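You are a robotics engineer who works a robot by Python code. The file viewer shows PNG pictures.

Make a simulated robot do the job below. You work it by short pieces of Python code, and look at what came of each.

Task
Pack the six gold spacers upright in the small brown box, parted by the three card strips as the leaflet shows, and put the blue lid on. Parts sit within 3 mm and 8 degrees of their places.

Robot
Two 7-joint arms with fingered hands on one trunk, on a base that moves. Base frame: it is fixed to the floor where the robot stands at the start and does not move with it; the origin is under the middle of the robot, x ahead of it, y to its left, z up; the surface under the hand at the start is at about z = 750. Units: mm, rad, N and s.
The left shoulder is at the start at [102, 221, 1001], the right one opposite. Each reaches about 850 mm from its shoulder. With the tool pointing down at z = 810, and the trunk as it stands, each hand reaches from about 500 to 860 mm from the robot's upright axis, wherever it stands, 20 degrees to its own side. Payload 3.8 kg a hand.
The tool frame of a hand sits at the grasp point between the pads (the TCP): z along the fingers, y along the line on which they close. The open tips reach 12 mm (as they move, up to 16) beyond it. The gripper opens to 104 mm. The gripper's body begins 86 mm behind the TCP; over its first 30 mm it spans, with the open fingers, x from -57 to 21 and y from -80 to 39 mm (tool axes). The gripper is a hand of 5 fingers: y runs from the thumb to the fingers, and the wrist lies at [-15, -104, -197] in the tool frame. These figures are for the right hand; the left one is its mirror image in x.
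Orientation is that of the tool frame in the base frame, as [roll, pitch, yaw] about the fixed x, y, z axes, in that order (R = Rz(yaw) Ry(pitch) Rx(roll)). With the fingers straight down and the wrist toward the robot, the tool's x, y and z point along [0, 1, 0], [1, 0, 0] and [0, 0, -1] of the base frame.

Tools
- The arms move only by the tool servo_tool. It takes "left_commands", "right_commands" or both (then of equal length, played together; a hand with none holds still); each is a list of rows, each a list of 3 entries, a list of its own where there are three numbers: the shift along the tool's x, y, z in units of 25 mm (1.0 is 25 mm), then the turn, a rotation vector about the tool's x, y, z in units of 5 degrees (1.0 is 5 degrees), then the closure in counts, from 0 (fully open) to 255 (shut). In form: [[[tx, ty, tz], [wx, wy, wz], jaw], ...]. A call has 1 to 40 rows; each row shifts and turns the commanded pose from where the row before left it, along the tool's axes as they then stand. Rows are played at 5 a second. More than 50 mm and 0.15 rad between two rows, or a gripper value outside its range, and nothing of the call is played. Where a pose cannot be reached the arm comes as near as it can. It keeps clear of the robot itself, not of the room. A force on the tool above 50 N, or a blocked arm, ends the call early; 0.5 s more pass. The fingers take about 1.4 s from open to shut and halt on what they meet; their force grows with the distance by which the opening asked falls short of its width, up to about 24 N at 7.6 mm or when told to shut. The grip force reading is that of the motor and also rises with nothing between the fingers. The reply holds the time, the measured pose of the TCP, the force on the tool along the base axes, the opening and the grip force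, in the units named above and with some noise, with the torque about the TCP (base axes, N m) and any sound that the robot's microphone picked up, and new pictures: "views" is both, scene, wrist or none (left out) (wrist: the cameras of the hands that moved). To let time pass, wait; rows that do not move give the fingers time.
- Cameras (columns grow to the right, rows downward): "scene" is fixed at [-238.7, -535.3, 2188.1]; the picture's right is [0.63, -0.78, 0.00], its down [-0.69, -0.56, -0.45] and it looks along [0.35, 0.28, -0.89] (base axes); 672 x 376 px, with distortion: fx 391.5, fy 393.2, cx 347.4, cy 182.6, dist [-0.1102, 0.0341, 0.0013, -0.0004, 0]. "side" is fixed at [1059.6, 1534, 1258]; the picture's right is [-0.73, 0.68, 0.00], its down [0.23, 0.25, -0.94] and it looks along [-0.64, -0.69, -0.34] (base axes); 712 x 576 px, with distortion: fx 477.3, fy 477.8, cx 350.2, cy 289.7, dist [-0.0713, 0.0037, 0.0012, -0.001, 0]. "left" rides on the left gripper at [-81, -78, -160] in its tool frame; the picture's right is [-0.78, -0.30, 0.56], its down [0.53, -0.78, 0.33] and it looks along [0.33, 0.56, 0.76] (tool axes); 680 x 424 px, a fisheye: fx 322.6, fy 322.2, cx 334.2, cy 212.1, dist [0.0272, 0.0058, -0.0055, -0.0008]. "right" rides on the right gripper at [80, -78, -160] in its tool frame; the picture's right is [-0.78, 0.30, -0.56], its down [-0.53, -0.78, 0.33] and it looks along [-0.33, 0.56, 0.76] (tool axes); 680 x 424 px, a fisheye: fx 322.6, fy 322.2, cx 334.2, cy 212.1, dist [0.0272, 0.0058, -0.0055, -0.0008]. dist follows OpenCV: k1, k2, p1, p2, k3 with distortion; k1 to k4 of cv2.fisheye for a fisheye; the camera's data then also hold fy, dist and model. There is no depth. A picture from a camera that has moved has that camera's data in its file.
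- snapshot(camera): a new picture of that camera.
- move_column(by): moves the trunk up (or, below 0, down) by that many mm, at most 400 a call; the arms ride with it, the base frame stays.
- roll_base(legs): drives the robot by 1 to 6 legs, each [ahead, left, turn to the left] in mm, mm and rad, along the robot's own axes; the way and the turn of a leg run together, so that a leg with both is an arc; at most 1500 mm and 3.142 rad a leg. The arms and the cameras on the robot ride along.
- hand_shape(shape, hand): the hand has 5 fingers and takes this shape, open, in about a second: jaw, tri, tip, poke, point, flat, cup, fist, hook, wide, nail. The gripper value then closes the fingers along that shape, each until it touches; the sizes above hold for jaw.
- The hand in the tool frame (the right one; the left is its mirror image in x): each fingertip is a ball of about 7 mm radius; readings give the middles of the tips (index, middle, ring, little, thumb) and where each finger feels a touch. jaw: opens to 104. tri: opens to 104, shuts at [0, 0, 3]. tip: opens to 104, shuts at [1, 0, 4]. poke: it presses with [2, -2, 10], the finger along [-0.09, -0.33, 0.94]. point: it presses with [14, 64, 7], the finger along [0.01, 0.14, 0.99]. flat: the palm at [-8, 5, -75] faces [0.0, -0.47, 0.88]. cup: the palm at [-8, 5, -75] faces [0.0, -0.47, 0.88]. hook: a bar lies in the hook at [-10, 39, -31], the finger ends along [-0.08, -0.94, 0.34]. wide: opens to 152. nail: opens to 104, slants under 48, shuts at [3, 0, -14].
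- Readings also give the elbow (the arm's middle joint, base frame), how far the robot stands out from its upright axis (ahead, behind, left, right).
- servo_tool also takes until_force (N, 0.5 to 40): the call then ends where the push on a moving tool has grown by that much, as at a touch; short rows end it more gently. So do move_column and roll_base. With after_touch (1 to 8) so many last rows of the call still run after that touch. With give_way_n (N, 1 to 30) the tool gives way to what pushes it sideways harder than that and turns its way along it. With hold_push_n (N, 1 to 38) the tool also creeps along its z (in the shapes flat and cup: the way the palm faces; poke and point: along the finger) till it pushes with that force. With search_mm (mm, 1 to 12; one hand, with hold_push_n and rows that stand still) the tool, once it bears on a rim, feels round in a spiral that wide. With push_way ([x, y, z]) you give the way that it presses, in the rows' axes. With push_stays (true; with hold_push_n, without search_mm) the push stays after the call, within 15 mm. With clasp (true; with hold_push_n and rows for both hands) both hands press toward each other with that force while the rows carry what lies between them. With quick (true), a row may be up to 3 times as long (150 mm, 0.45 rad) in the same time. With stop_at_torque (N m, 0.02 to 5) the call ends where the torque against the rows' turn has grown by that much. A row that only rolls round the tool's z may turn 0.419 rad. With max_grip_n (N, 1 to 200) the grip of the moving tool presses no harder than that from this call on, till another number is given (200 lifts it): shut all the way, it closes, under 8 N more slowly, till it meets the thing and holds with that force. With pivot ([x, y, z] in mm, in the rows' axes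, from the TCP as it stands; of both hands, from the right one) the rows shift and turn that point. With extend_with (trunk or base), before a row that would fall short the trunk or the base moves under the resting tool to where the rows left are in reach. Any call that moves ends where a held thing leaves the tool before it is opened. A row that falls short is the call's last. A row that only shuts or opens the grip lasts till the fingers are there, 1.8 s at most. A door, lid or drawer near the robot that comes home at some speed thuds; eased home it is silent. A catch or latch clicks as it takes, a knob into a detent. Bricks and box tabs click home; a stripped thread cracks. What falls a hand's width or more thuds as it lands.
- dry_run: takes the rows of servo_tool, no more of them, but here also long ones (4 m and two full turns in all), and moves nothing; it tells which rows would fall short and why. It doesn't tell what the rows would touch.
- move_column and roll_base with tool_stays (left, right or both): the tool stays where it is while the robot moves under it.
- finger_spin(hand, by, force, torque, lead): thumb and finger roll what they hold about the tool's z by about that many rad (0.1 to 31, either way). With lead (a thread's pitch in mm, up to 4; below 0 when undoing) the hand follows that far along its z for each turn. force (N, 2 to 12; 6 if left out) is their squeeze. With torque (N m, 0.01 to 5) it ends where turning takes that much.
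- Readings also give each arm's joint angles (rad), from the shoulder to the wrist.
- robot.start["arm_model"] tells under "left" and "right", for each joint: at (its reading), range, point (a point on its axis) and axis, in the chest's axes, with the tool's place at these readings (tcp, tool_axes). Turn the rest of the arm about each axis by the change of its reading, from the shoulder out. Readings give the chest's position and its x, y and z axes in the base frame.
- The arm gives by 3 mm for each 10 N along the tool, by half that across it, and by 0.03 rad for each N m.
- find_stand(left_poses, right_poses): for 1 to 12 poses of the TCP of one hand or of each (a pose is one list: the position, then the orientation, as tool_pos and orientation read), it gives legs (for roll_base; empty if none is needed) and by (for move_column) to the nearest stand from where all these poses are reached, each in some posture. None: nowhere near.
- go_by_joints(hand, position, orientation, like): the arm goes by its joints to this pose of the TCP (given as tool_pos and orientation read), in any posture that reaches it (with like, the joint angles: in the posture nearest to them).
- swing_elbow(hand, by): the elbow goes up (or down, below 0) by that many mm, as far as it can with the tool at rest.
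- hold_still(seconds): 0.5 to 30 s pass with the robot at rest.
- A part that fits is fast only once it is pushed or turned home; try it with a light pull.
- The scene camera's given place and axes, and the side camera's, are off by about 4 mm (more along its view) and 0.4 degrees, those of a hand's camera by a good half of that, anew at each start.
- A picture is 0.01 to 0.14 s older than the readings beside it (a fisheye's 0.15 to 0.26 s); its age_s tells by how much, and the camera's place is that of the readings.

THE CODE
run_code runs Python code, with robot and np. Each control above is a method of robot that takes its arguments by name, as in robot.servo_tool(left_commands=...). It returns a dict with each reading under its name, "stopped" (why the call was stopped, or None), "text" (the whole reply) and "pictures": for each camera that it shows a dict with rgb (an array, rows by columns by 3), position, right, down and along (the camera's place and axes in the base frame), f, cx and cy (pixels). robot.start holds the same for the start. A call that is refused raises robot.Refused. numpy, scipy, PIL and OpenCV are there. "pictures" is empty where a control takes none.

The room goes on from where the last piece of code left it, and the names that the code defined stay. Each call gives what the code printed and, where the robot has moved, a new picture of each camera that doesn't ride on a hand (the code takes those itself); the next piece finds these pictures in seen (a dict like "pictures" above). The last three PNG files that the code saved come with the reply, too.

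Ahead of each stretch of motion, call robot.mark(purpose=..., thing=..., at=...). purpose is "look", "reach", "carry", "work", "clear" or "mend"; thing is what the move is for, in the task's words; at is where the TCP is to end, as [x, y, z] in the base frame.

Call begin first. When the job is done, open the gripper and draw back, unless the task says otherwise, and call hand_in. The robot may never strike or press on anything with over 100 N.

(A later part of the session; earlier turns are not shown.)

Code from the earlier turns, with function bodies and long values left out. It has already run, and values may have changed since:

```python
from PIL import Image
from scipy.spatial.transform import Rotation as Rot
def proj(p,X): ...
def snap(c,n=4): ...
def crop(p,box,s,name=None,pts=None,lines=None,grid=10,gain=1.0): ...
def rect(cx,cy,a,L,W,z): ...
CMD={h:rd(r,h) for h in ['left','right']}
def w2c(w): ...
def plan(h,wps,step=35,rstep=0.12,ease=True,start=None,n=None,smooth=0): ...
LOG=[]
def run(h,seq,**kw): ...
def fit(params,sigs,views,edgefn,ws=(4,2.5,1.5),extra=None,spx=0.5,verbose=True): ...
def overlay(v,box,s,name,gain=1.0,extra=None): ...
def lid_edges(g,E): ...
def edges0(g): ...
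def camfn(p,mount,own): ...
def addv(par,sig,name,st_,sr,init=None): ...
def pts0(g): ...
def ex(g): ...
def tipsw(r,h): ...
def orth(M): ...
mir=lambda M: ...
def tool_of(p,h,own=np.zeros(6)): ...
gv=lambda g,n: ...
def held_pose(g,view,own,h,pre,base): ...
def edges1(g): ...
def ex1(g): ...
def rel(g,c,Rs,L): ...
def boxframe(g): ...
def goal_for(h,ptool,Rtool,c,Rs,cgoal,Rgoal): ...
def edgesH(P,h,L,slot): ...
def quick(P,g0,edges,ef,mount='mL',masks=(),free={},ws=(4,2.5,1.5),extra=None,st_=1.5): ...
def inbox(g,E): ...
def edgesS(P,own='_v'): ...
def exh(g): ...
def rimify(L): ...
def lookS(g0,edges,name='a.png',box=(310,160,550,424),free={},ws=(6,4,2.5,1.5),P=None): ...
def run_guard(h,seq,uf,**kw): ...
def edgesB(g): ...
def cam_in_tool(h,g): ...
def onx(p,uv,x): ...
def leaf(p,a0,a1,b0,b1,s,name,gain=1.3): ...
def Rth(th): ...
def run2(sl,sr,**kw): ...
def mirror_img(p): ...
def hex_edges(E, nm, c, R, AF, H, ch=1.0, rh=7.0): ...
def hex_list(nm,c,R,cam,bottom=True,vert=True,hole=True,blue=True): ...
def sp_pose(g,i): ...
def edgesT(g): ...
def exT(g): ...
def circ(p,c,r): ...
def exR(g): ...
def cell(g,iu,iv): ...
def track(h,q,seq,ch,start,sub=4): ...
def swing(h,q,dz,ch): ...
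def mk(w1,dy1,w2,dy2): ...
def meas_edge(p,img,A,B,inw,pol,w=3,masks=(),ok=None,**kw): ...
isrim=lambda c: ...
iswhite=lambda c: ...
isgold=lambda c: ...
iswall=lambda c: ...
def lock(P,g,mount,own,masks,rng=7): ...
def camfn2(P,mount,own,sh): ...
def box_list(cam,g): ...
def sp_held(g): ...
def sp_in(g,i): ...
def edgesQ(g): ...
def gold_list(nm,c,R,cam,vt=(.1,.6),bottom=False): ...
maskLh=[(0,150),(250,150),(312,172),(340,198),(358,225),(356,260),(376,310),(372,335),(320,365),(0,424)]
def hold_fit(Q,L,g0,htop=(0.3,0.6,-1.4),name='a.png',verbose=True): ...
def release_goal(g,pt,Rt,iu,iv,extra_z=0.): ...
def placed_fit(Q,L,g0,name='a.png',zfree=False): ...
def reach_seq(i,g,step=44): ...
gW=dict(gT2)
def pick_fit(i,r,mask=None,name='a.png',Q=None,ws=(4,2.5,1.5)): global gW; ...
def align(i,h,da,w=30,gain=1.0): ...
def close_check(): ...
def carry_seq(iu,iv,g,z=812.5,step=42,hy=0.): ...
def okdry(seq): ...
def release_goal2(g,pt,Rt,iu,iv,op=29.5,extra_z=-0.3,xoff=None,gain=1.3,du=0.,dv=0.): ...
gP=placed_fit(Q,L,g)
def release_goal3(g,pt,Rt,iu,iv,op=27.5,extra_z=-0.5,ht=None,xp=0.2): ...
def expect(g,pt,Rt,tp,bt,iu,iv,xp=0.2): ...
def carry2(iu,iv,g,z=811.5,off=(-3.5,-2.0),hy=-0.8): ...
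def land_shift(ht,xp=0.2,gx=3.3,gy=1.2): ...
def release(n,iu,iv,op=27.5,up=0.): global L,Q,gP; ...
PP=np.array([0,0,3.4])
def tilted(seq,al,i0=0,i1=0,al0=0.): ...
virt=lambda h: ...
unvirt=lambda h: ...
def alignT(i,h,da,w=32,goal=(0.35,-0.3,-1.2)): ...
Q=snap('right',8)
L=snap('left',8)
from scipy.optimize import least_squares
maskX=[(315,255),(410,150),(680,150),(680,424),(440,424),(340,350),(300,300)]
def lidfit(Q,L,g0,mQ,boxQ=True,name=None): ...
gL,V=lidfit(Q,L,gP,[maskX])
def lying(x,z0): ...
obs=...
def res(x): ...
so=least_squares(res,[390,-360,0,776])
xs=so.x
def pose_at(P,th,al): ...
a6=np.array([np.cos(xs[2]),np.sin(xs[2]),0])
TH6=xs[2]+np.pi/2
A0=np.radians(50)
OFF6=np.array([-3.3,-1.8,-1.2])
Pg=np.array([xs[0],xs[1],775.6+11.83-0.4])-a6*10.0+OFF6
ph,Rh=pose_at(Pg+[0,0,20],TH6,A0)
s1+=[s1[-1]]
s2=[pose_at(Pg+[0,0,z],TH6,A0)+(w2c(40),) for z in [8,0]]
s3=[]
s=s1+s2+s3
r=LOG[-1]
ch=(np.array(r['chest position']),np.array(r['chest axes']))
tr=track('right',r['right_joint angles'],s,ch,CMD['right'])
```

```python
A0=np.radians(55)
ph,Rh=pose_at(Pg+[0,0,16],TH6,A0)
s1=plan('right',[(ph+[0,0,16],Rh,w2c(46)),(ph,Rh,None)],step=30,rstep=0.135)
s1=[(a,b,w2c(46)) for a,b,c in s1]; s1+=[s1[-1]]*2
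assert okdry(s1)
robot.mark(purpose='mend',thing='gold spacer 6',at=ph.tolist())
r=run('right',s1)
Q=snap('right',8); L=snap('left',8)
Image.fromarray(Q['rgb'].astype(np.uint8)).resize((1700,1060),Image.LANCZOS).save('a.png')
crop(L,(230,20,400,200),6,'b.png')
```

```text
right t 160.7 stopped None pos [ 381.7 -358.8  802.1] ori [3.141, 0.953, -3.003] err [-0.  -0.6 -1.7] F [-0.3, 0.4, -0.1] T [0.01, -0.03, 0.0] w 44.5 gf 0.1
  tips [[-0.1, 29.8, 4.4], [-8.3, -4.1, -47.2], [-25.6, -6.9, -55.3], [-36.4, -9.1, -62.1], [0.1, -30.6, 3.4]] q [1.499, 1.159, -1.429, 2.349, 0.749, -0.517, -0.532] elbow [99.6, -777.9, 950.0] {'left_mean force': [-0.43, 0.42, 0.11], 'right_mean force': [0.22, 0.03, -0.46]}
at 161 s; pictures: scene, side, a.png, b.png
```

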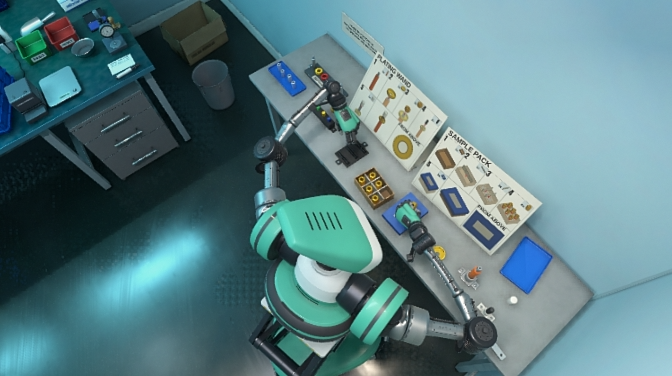

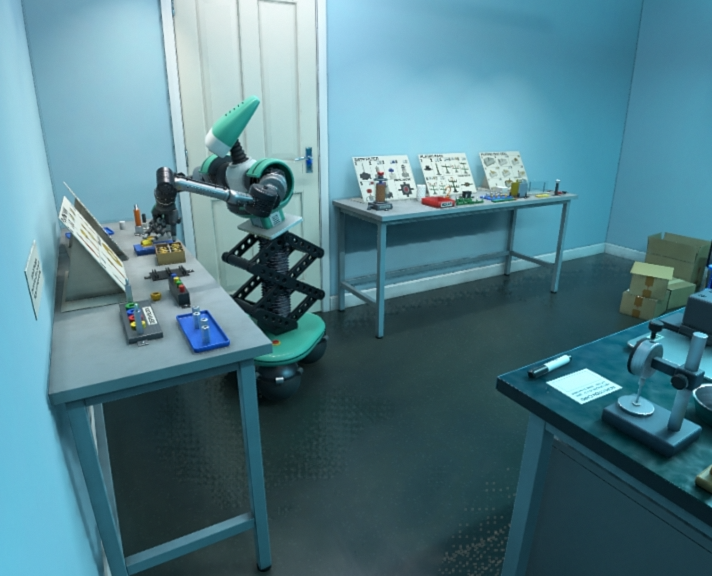

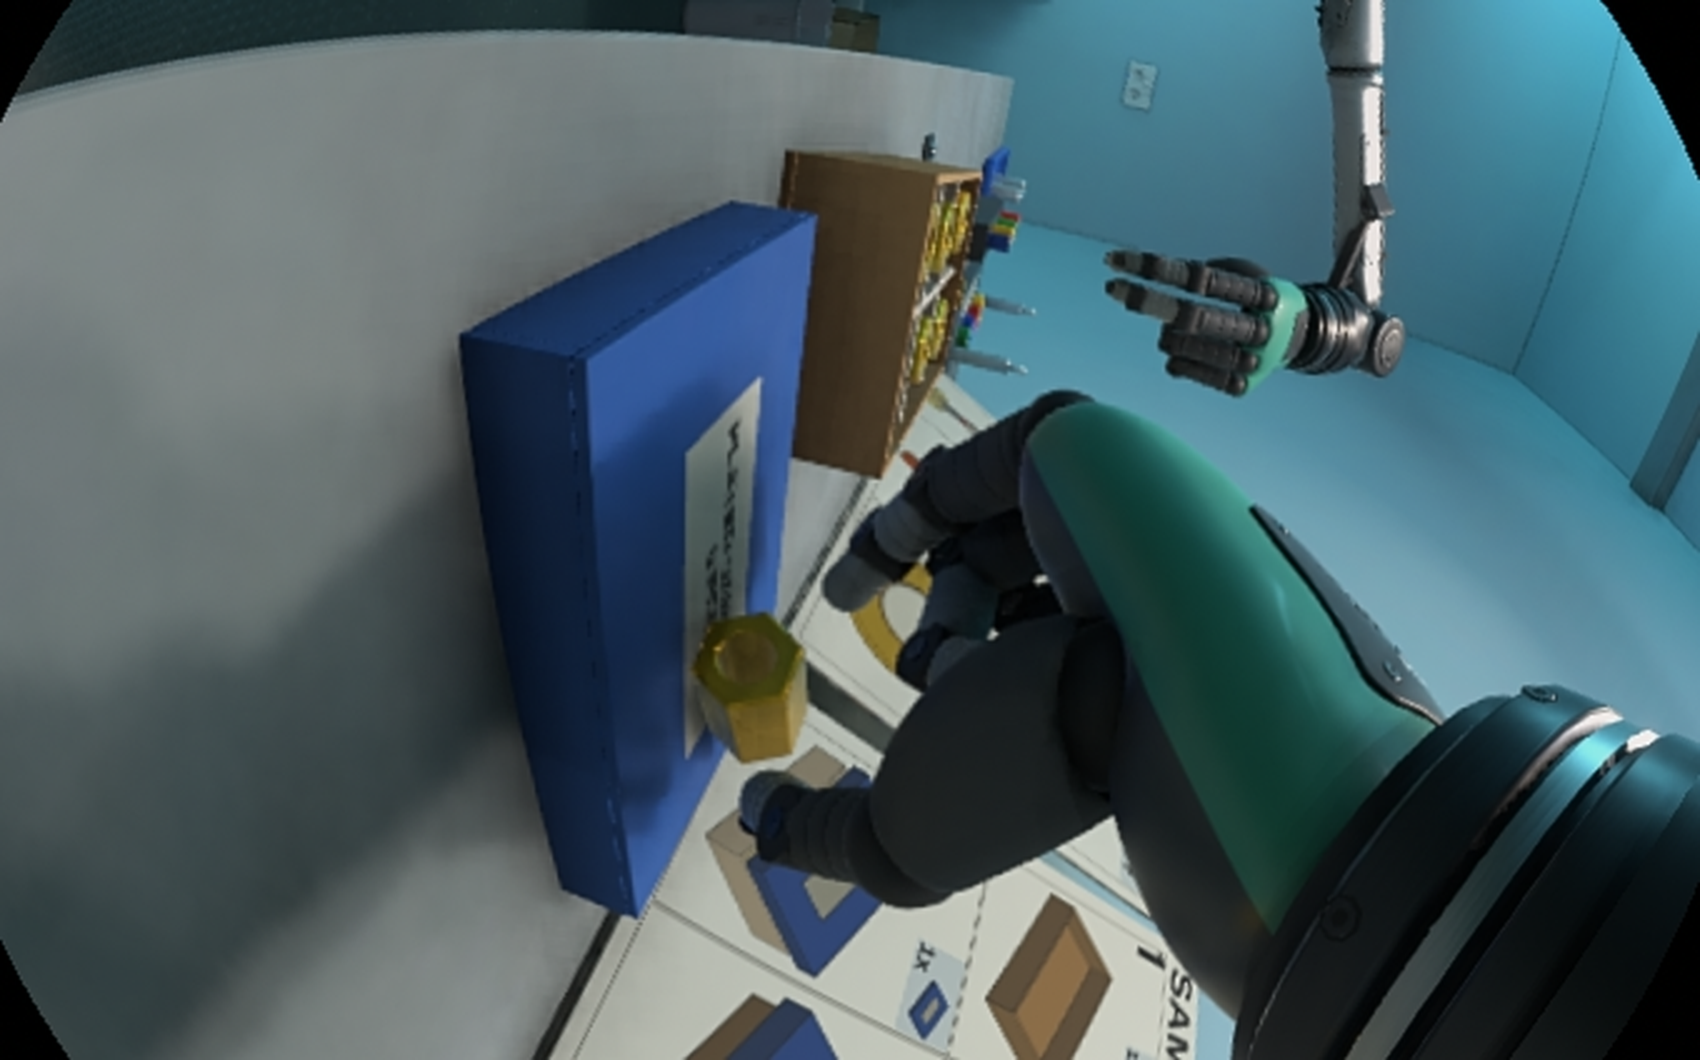

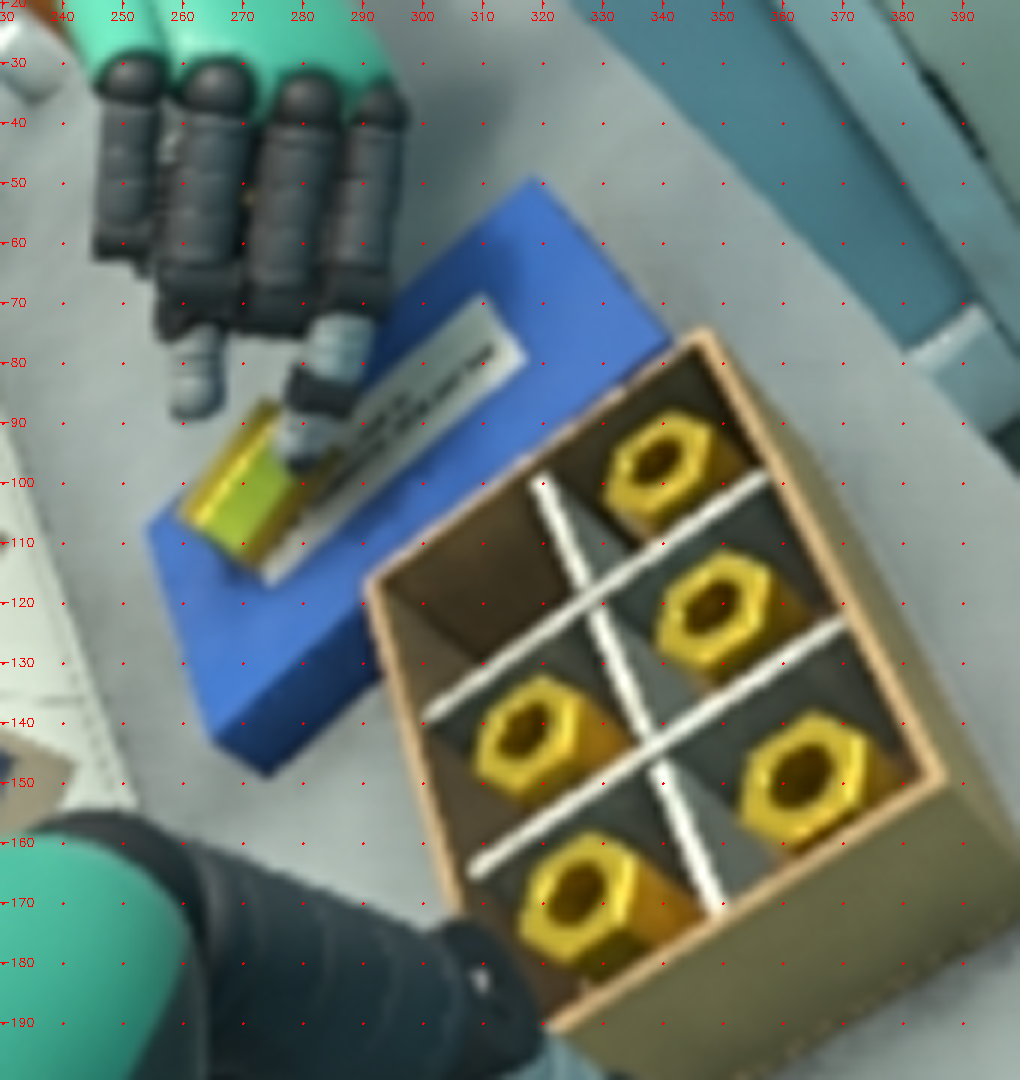

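```python
crop(Q,(268,235,335,312),13,'a.png')
f6=lying(xs,xs[3]); par=dict(gL); sg={}; addv(par,sg,'_v',2.5,.002)
q=camfn2(Q,'mR','_v',np.zeros(3))(par)
for e in (-1,1):
    print(e,[proj(q,f6(e,an)).round(1).tolist() for an in range(0,360,60)])
C=rect(gL['lx'],gL['ly'],gL['la'],gL['lW'],gL['lL'],gL['lz']); print([proj(q,c).round(1).tolist() for c in C])
```

```text
-1 [[311.9, 242.4], [326.7, 256.8], [319.6, 276.4], [296.6, 280.9], [282.2, 265.3], [290.3, 246.5]]
1 [[314.8, 269.2], [327.4, 282.0], [321.5, 299.1], [302.1, 303.0], [289.6, 289.4], [296.3, 272.8]]
[[313.3, 264.0], [263.2, 363.7], [248.4, 144.9], [331.6, 87.9]]
at 161 s; pictures: a.png
```

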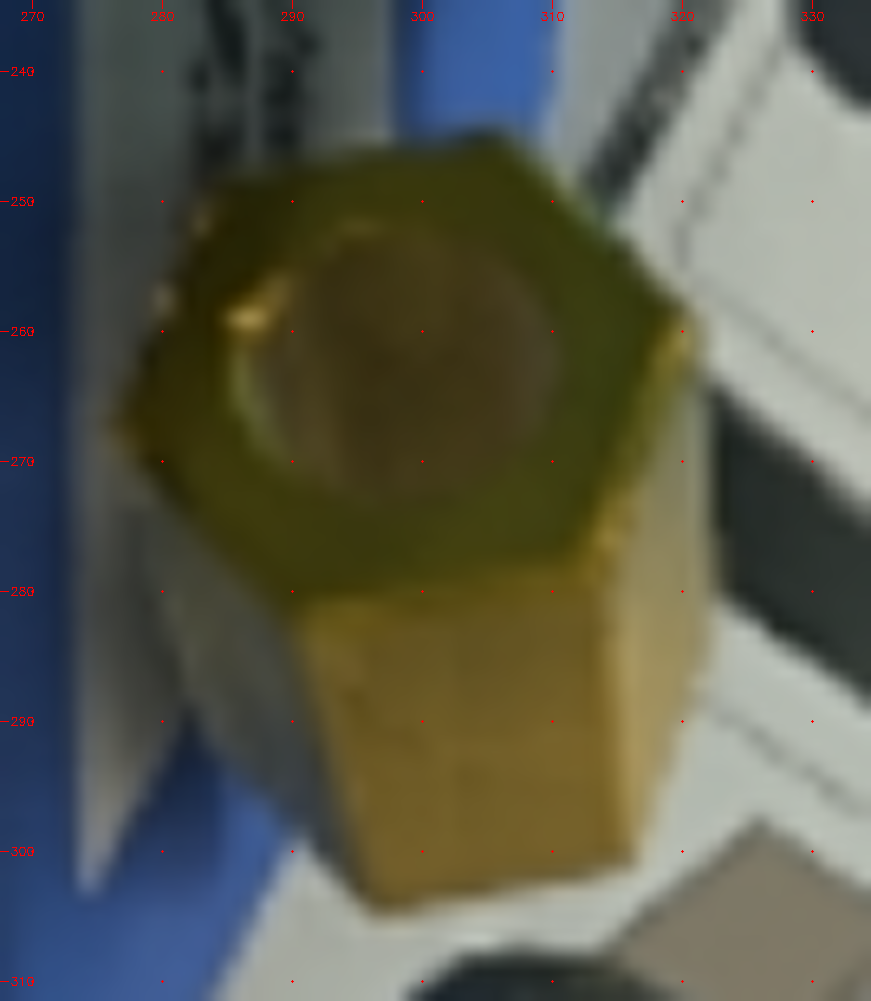

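```python
def solve_lying(Q,obs,lidobs):
    def cam(x):
        g=dict(gL); g.update({'_v%d'%i:x[i] for i in range(6)}); return camfn2(Q,'mR','_v',np.zeros(3))(g)
    def res(x):
        q=cam(x); f=lying(xs+np.r_[x[6:9],0],xs[3])
        return np.concatenate([(proj(q,f(e,an))-uv)/0.5 for e,an,uv in obs]+[(proj(q,C[i])-uv)/1.0 for i,uv in lidobs]+[x[:3]/4,x[3:6]/0.003,x[6:9]/[0.7,0.7,0.02]])
    so=least_squares(res,np.zeros(9),x_scale=[1,1,1,.003,.003,.003,1,1,.01]); x=so.x
    print(x.round(3),so.fun[:-9].round(1))
    pt,Rt=tool_of(Q,'right',x[:6]); x2=xs+np.r_[x[6:9],0]
    a=np.array([np.cos(x2[2]),np.sin(x2[2]),0]); b=np.array([-a[1],a[0],0]); c=np.array([x2[0],x2[1],x2[3]+11.83]); d=pt+Rt@PP-c
    print('pinch point from the spacer middle: along %.1f side %.1f up %.1f'%(d@a,d@b,d[2]),'tool y',(np.array([a,b,[0,0,1]])@Rt[:,1]).round(3))
    return np.array([d@a,d@b,d[2]])
obs=[(-1,0,(305.8,244.2)),(-1,60,(321.2,258.7)),(-1,120,(313.8,278.5)),(-1,180,(290.6,282.5)),(-1,240,(276,267.2)),(-1,300,(284,248.5)),(1,60,(322.5,284)),(1,120,(316.5,301.3)),(1,180,(296.3,305.2))]
d=solve_lying(Q,obs,[(1,(253.3,366.5)),(2,(233.7,143.7)),(3,(326.1,85.7))])
print(CMD['right'][0]+CMD['right'][1]@PP-Pg)
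```

```text
[ 3.046e+00  4.718e+00  2.525e+00 -1.000e-03 -0.000e+00 -0.000e+00
  8.800e-01  7.910e-01 -4.000e-03] [ 0.6 -0.6 -0.5 -0.3 -0.7  0.1 -1.   1.  -0.7 -0.3  0.2 -1.1 -0.   0.1
 -0.4  0.3  0.6  0.2  3.   0.8  1.   0.1 -0.1  0.1]
pinch point from the spacer middle: along -10.6 side 1.4 up 15.6 tool y [-0.003  1.    -0.001]
[5.68434189e-14 0.00000000e+00 1.60000000e+01]
at 161 s; pictures: none, as the robot has not moved
```

```python
b6=np.array([-a6[1],a6[0],0]); Pg2=Pg+a6*0.3-b6*1.2+[0,0,0.1]
s=[pose_at(Pg2+[0,0,z],TH6,A0)+(w2c(w),) for z,w in [(9,43),(2.5,40),(0,38),(0,38),(0,38)]]
robot.mark(purpose='mend',thing='gold spacer 6',at=s[-1][0].tolist())
r=run('right',s)
Q=snap('right',8)
crop(Q,(290,225,365,335),9,'a.png')
```

```text
right t 161.8 stopped None pos [ 383.7 -358.4  786.5] ori [3.141, 0.953, -3.003] err [ 1.5  0.9 -1.4] F [-1.1, 0.1, -0.7] T [-0.02, 0.04, -0.01] w 38.5 gf 0.1
  tips [[0.1, 26.6, 4.7], [-8.3, -4.1, -47.2], [-25.6, -6.9, -55.3], [-36.4, -9.1, -62.1], [0.0, -26.7, 3.0]] q [1.454, 1.152, -1.436, 2.332, 0.686, -0.492, -0.515] elbow [94.4, -774.9, 950.7] {'left_mean force': [0.19, 0.25, 0.07], 'right_mean force': [-0.02, 0.02, 0.02]}
at 162 s; pictures: scene, side, a.png
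```

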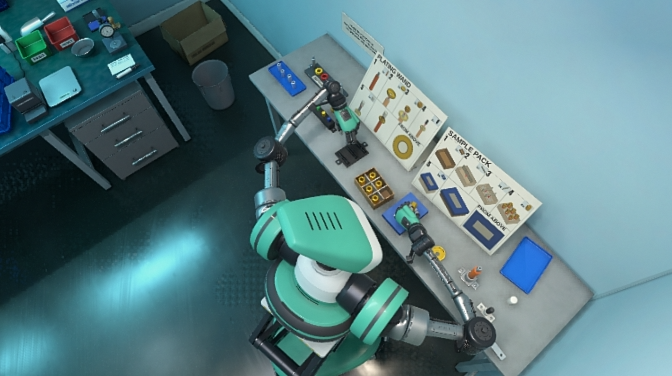

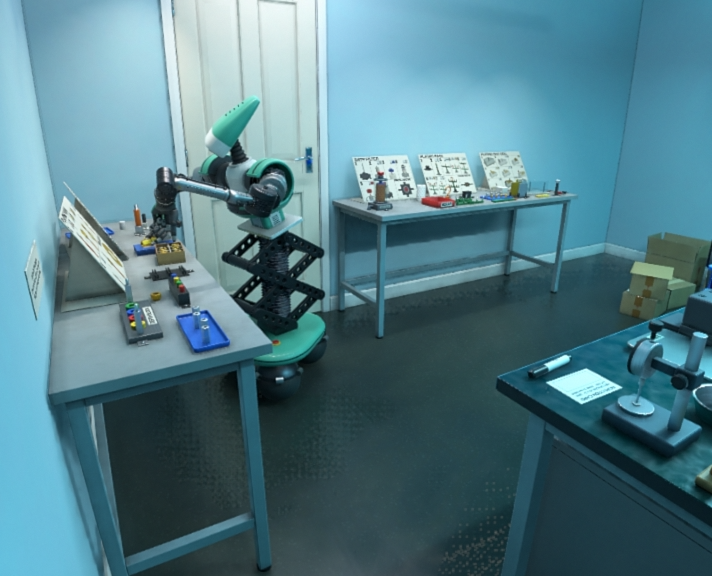

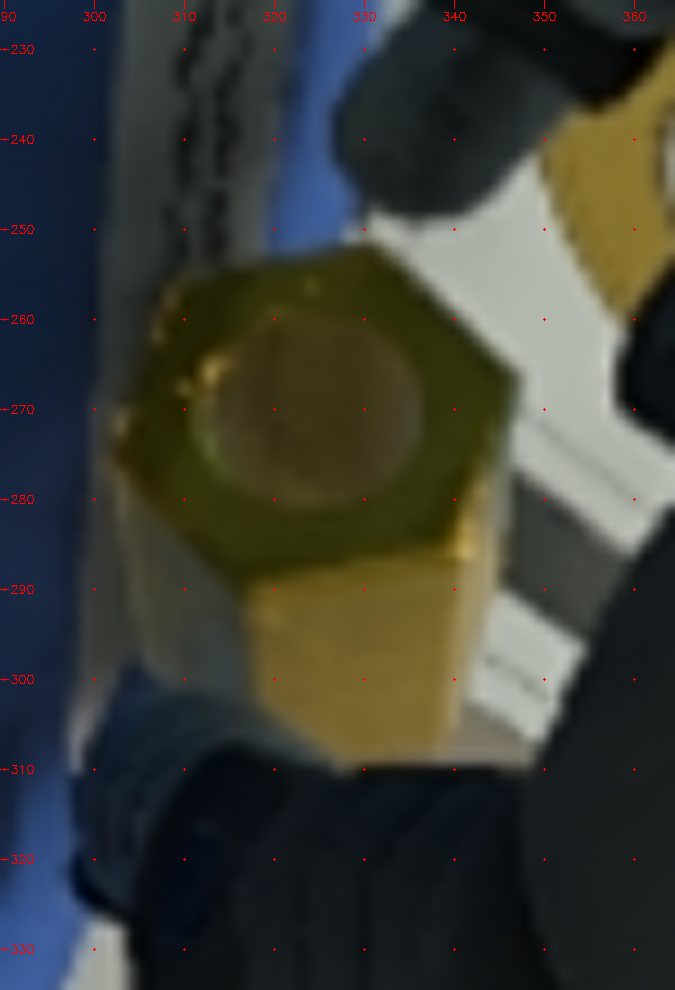

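```python
obs=[(-1,0,(330.8,251.3)),(-1,60,(347.3,266.3)),(-1,120,(341,286.5)),(-1,180,(316.5,290)),(-1,240,(301.5,274.5)),(-1,300,(308.2,255.8))]
d=solve_lying(Q,obs,[])
```

```text
[ 3.610e-01  3.402e+00  3.795e+00  0.000e+00 -1.000e-03  1.000e-03
 -1.100e-02 -1.040e-01 -2.000e-02] [ 0.7 -0.2 -0.9 -0.8 -1.4 -0.7  0.6  1.8 -0.4  0.7  1.6 -0.8]
pinch point from the spacer middle: along -11.7 side 1.1 up -0.3 tool y [-0.02   1.     0.002]
at 162 s; pictures: none, as the robot has not moved
```

```python
p,R=CMD['right']; r=run('right',[(p,R,255)]*3,max_grip_n=8)
Q=snap('right',8)
crop(Q,(290,225,365,335),9,'a.png')
```

```text
right t 163.6 stopped None pos [ 383.7 -358.4  786.3] ori [3.139, 0.95, -3.004] err [ 1.5  0.9 -1.6] F [-0.4, 0.3, 0.7] T [-0.01, 0.02, 0.01] w 22.7 gf 7.7
  tips [[-0.5, 15.4, 2.6], [-9.6, -4.3, -54.4], [-25.3, -6.1, -61.5], [-36.1, -7.6, -68.7], [-0.5, -19.6, 3.5]] q [1.454, 1.152, -1.436, 2.332, 0.688, -0.494, -0.515] elbow [94.4, -774.9, 950.7] {'left_mean force': [0.05, 0.07, -0.17], 'right_mean force': [-0.15, 0.02, -0.03], 'right_touch': [[-0.9, 11.1, 2.3], None, None, None, [0.8, -13.9, 2.2]]}
at 164 s; pictures: scene, side, a.png
```

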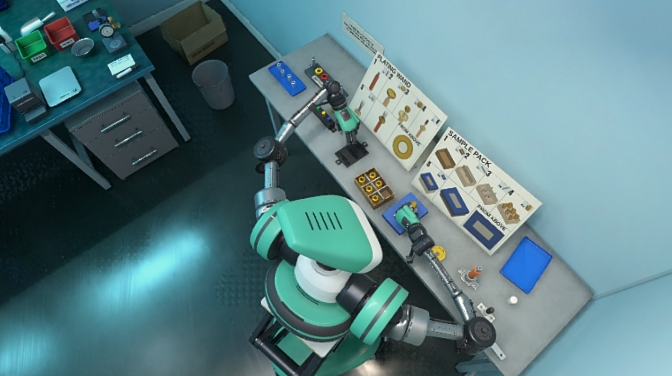

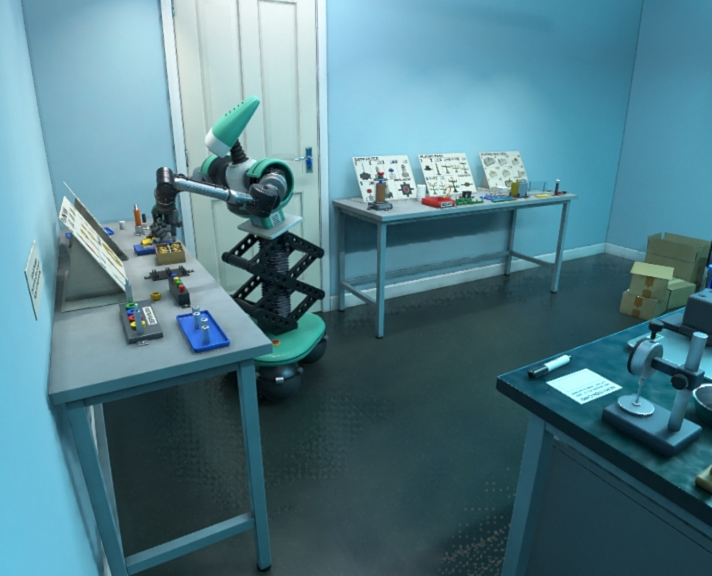

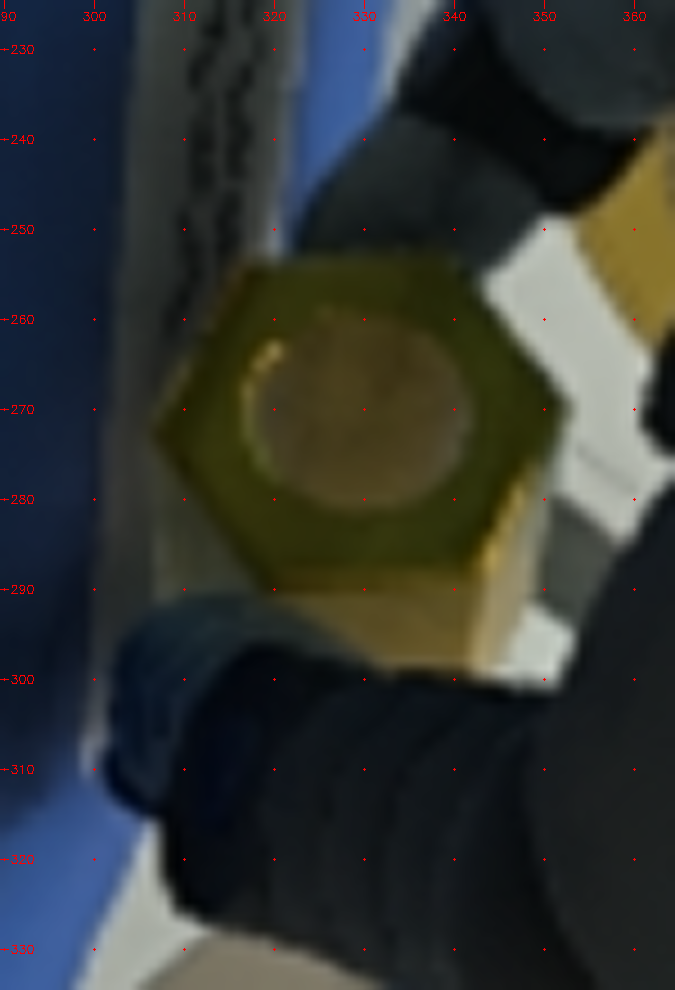

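```python
s=[]
for dg in [3,9,17,25.5,34,42.5,51,59.5,68,75,80,82,82]:
    f=np.radians(dg); hgt=(11.83+1.8*min(1,dg/15))*np.cos(f)+30.8*np.sin(f)+1.5*min(1,dg/9)
    s.append(pose_at(Pg2+[0,0,hgt-11.83]+a6*8*dg/82,TH6,A0-f)+(255,))
assert okdry(s)
robot.mark(purpose='mend',thing='gold spacer 6',at=s[-1][0].tolist())
r=run('right',s)
Q=snap('right',8); L=snap('left',8)
crop(Q,(200,170,460,380),4.5,'a.png'); crop(L,(225,30,335,140),8,'b.png')
```

```text
right t 166.6 stopped None pos [ 395.1 -357.4  810.8] ori [3.139, -0.473, -2.998] err [ 0.7  0.2 -0.2] F [0.7, 0.0, -0.8] T [-0.01, 0.01, 0.02] w 22.6 gf 7.6
  tips [[-0.5, 15.4, 2.6], [-8.7, -2.5, -58.6], [-24.6, -5.7, -65.7], [-37.4, -4.5, -71.0], [-0.1, -19.1, 3.4]] q [1.789, 0.468, -1.461, 1.136, 2.239, -1.599, -0.874] elbow [235.0, -627.1, 976.9] {'right_touch': [[-1.1, 12.0, 3.1], None, None, None, [-1.3, -14.1, 2.9]]}
at 167 s; pictures: scene, side, a.png, b.png
```

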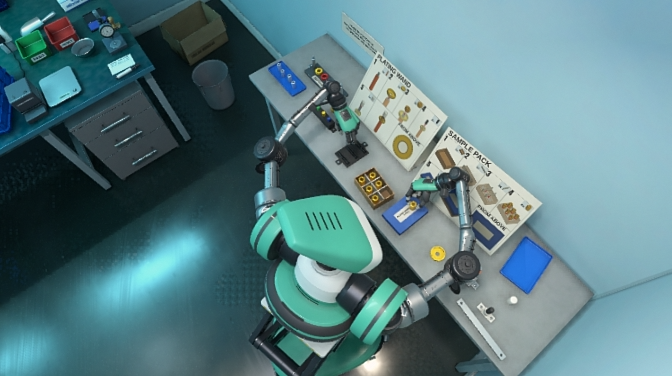

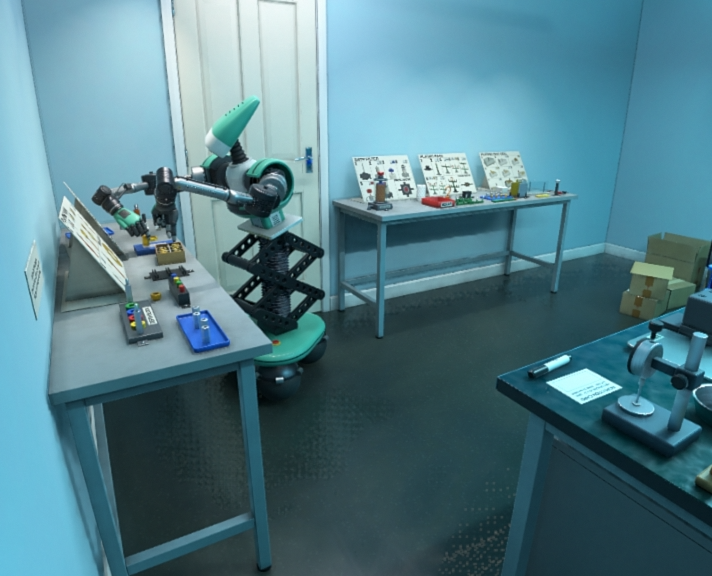

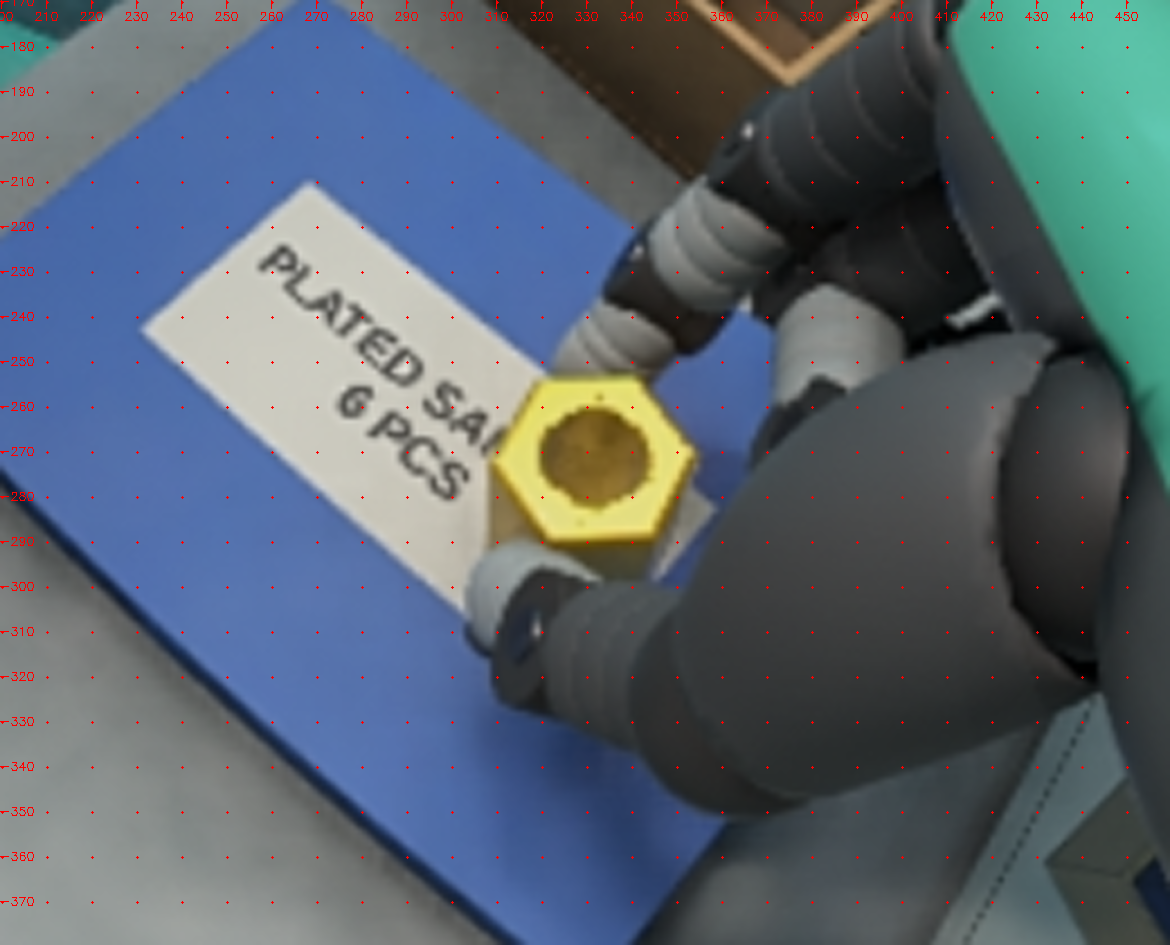

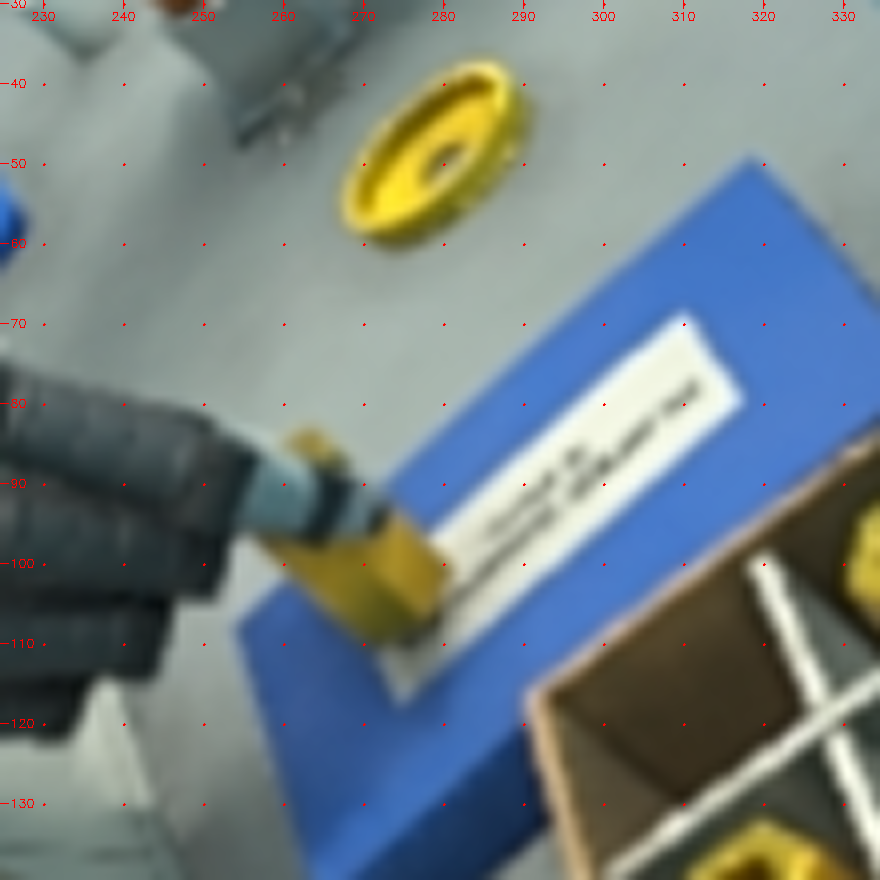

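```python
P=Pg2+a6*8.5; f=np.radians(86.5)
hgt=13.6*np.cos(f)+30.8*np.sin(f)-0.6
pe,Re=pose_at(P+[0,0,hgt-11.83],TH6,A0-f)
robot.mark(purpose='mend',thing='gold spacer 6',at=pe.tolist())
r=run('right',[(pe,Re,255),(pe,Re,255),(pe,Re,w2c(40)),(pe,Re,w2c(46)),(pe,Re,w2c(46))])
Q=snap('right',8); L=snap('left',8)
crop(Q,(270,210,400,340),8,'a.png'); crop(L,(225,30,335,140),8,'b.png')
```

```text
right t 168.6 stopped None pos [ 396.5 -357.7  808. ] ori [-3.138, -0.553, -3.0] err [ 1.4 -0.2  0. ] F [0.7, -0.7, -0.4] T [0.0, 0.01, 0.0] w 47.1 gf 0.0
  tips [[0.2, 30.4, 4.6], [-9.5, -4.3, -47.4], [-25.3, -7.2, -56.3], [-36.7, -8.6, -62.5], [0.3, -31.9, 3.3]] q [1.777, 0.41, -1.466, 1.031, 2.262, -1.667, -0.869] elbow [239.6, -608.5, 972.0] {'left_mean force': [-0.01, 0.2, -0.02], 'right_mean force': [-0.07, -0.06, 0.3]}
at 169 s; pictures: scene, side, a.png, b.png
```

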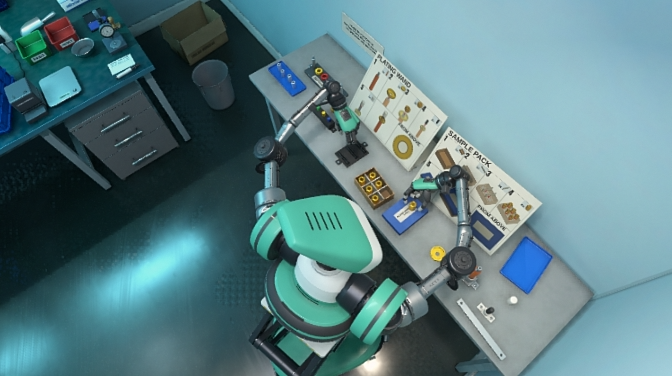

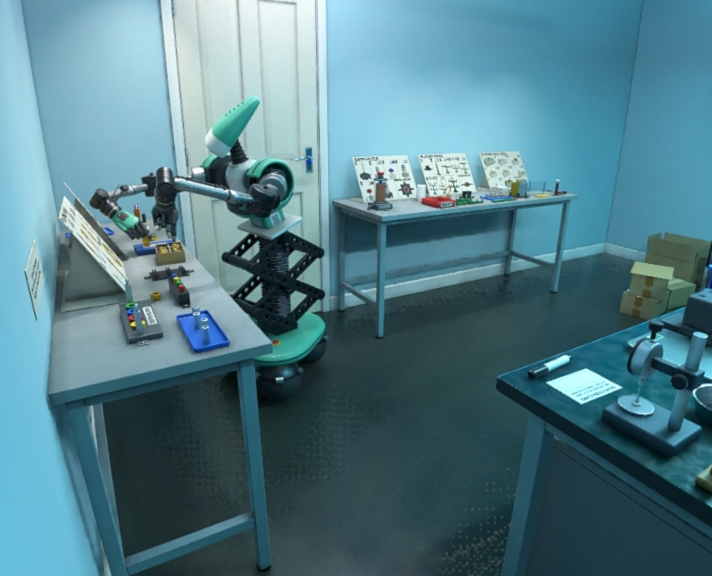

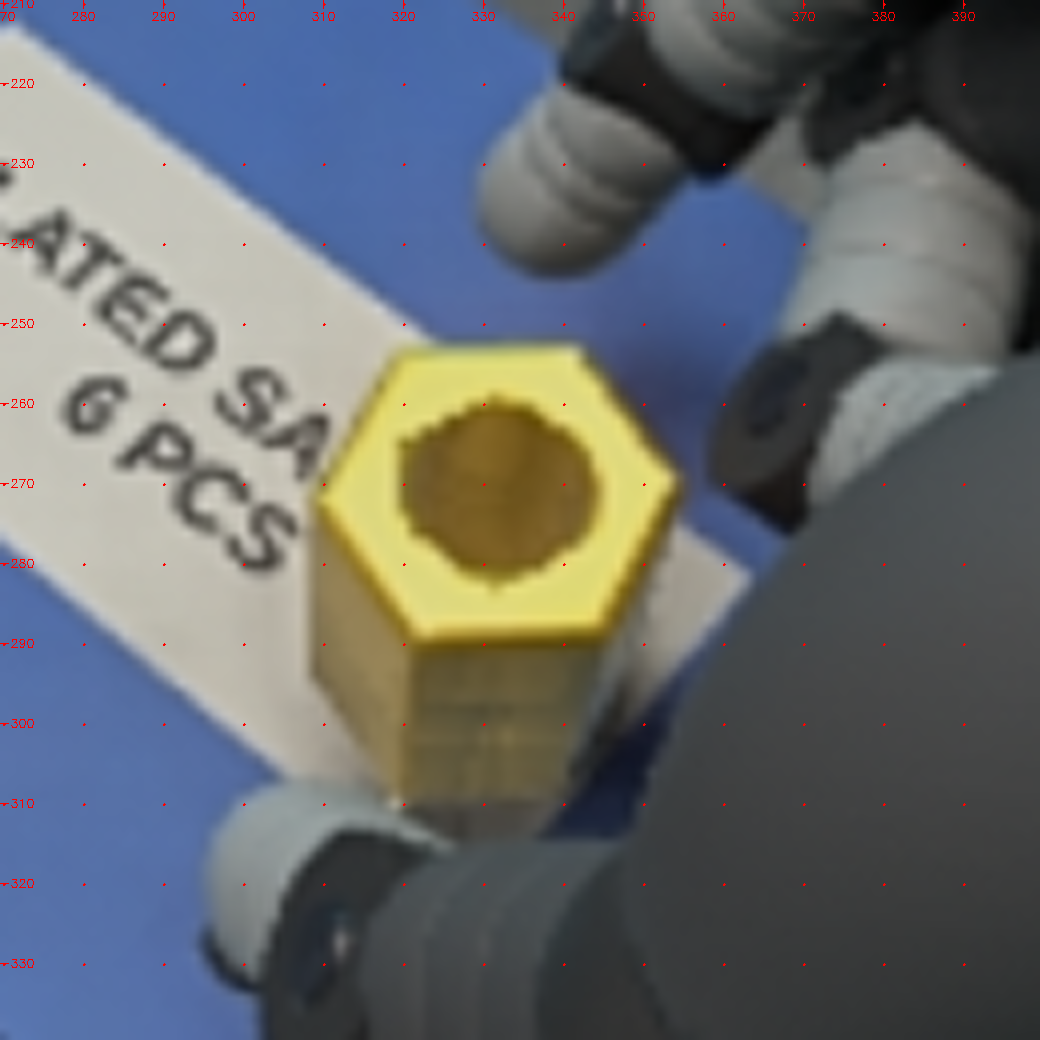

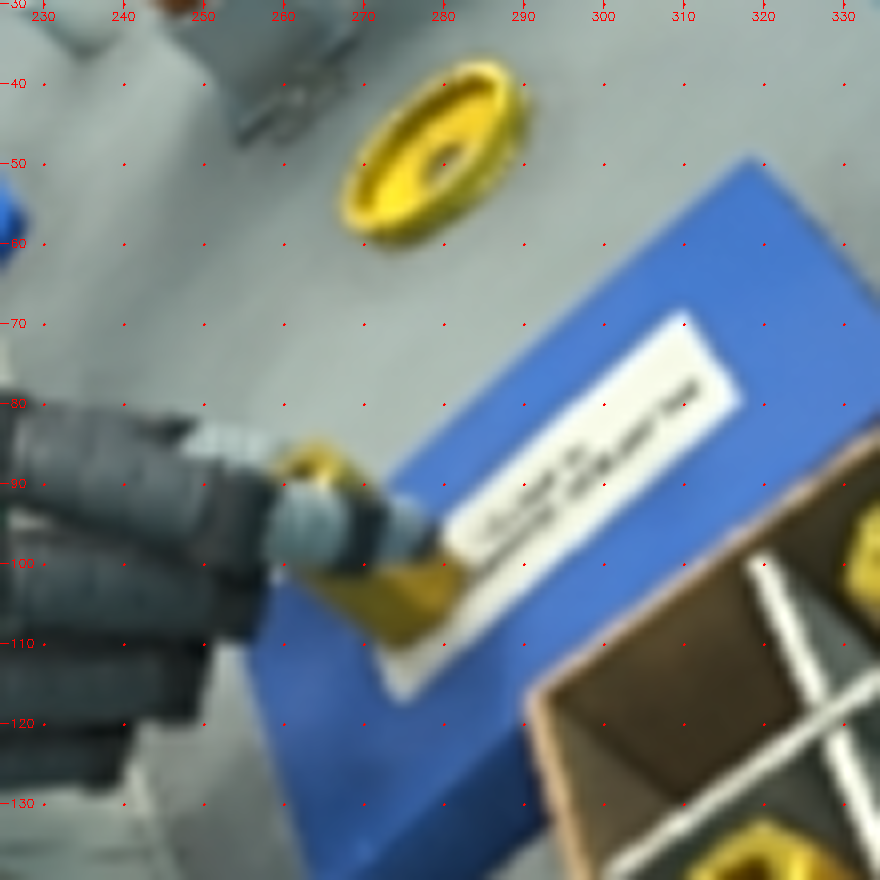

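```python
g=dict(gL); g.update({'_v%d'%i:0 for i in range(6)}); q=camfn2(Q,'mR','_v',np.zeros(3))(g); pt,Rt=tool_of(Q,'right')
uv=np.array([(319.5,253),(342.3,252.3),(355,269.5),(345.5,289.5),(321.5,290),(308.5,272)])
def res(x):
    return np.concatenate([proj(q,np.array([x[0]+13.5*np.cos(x[3]-k*np.pi/3),x[1]+13.5*np.sin(x[3]-k*np.pi/3),x[2]]))-uv[k] for k in range(6)]+[[(x[2]-(pt+Rt@PP)[2]-8.8)/1.5]])
so=min((least_squares(res,[396,-356,815,a0]) for a0 in np.arange(6)),key=lambda s:s.cost); print(so.x.round(2),so.fun.round(1))
c6=so.x[:3]-pt+CMD['right'][0]; th=(so.x[3]+np.pi/6-0.22+np.pi/6)%(np.pi/3)-np.pi/6+0.22
print('top (command frame)',c6.round(1),'flats',round(th,3),'pinch now',(CMD['right'][0]+CMD['right'][1]@PP).round(1))
gW.update(px0=c6[0]+3.3,py0=c6[1]+1.8,pa0=th,pz=814.8)
Rg=Rth(th); tgt=c6+[0,0,-1.9]-Rg[:,0]*0.3
p,R=CMD['right']
s=plan('right',[(tgt,Rg,None)],step=30,rstep=0.14); s=[(a,b,w2c(46)) for a,b,c in s[:-2]]+[(s[-2][0],s[-2][1],w2c(38))]+[(tgt,Rg,w2c(35))]*3
assert okdry(s)
robot.mark(purpose='mend',thing='gold spacer 6',at=tgt.tolist())
r=run('right',s); LEFT=[0]
h,da,Q=pick_fit(0,r)
```

```text
[ 399.14 -357.65  813.48    2.61] [-0.   0.3 -0.4  0.2  0.   0.3 -0.1 -0.5  0.1  0.1  0.4 -0.4  0.3]
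top (command frame) [ 397.7 -357.3  814.3] flats -0.009 pinch now [ 393.4 -357.7  805.1]
right t 172.4 stopped None pos [ 400.  -356.3  811.9] ori [-3.139, 0.002, 1.562] err [ 2.3  1.3 -0.5] F [0.0, 0.0, 0.3] T [-0.01, 0.0, 0.01] w 35.4 gf 0.0
  tips [[0.2, 24.8, 3.6], [-9.5, -4.3, -47.4], [-24.5, -6.9, -54.9], [-36.0, -8.7, -62.2], [0.5, -25.4, 3.3]] q [2.147, 0.686, -1.806, 2.089, 1.052, -1.33, 1.513] elbow [200.1, -683.6, 1059.7] {'left_mean force': [-0.04, -0.1, 0.11], 'right_mean force': [0.06, -0.21, 0.0]}
spacer in tool [ 2.09 -6.16 -2.8 ] turn -3.4 tool-CMD [ 9.2 -0.3 -0.4] seen [0]
at 172 s; pictures: scene, side, a.png
```

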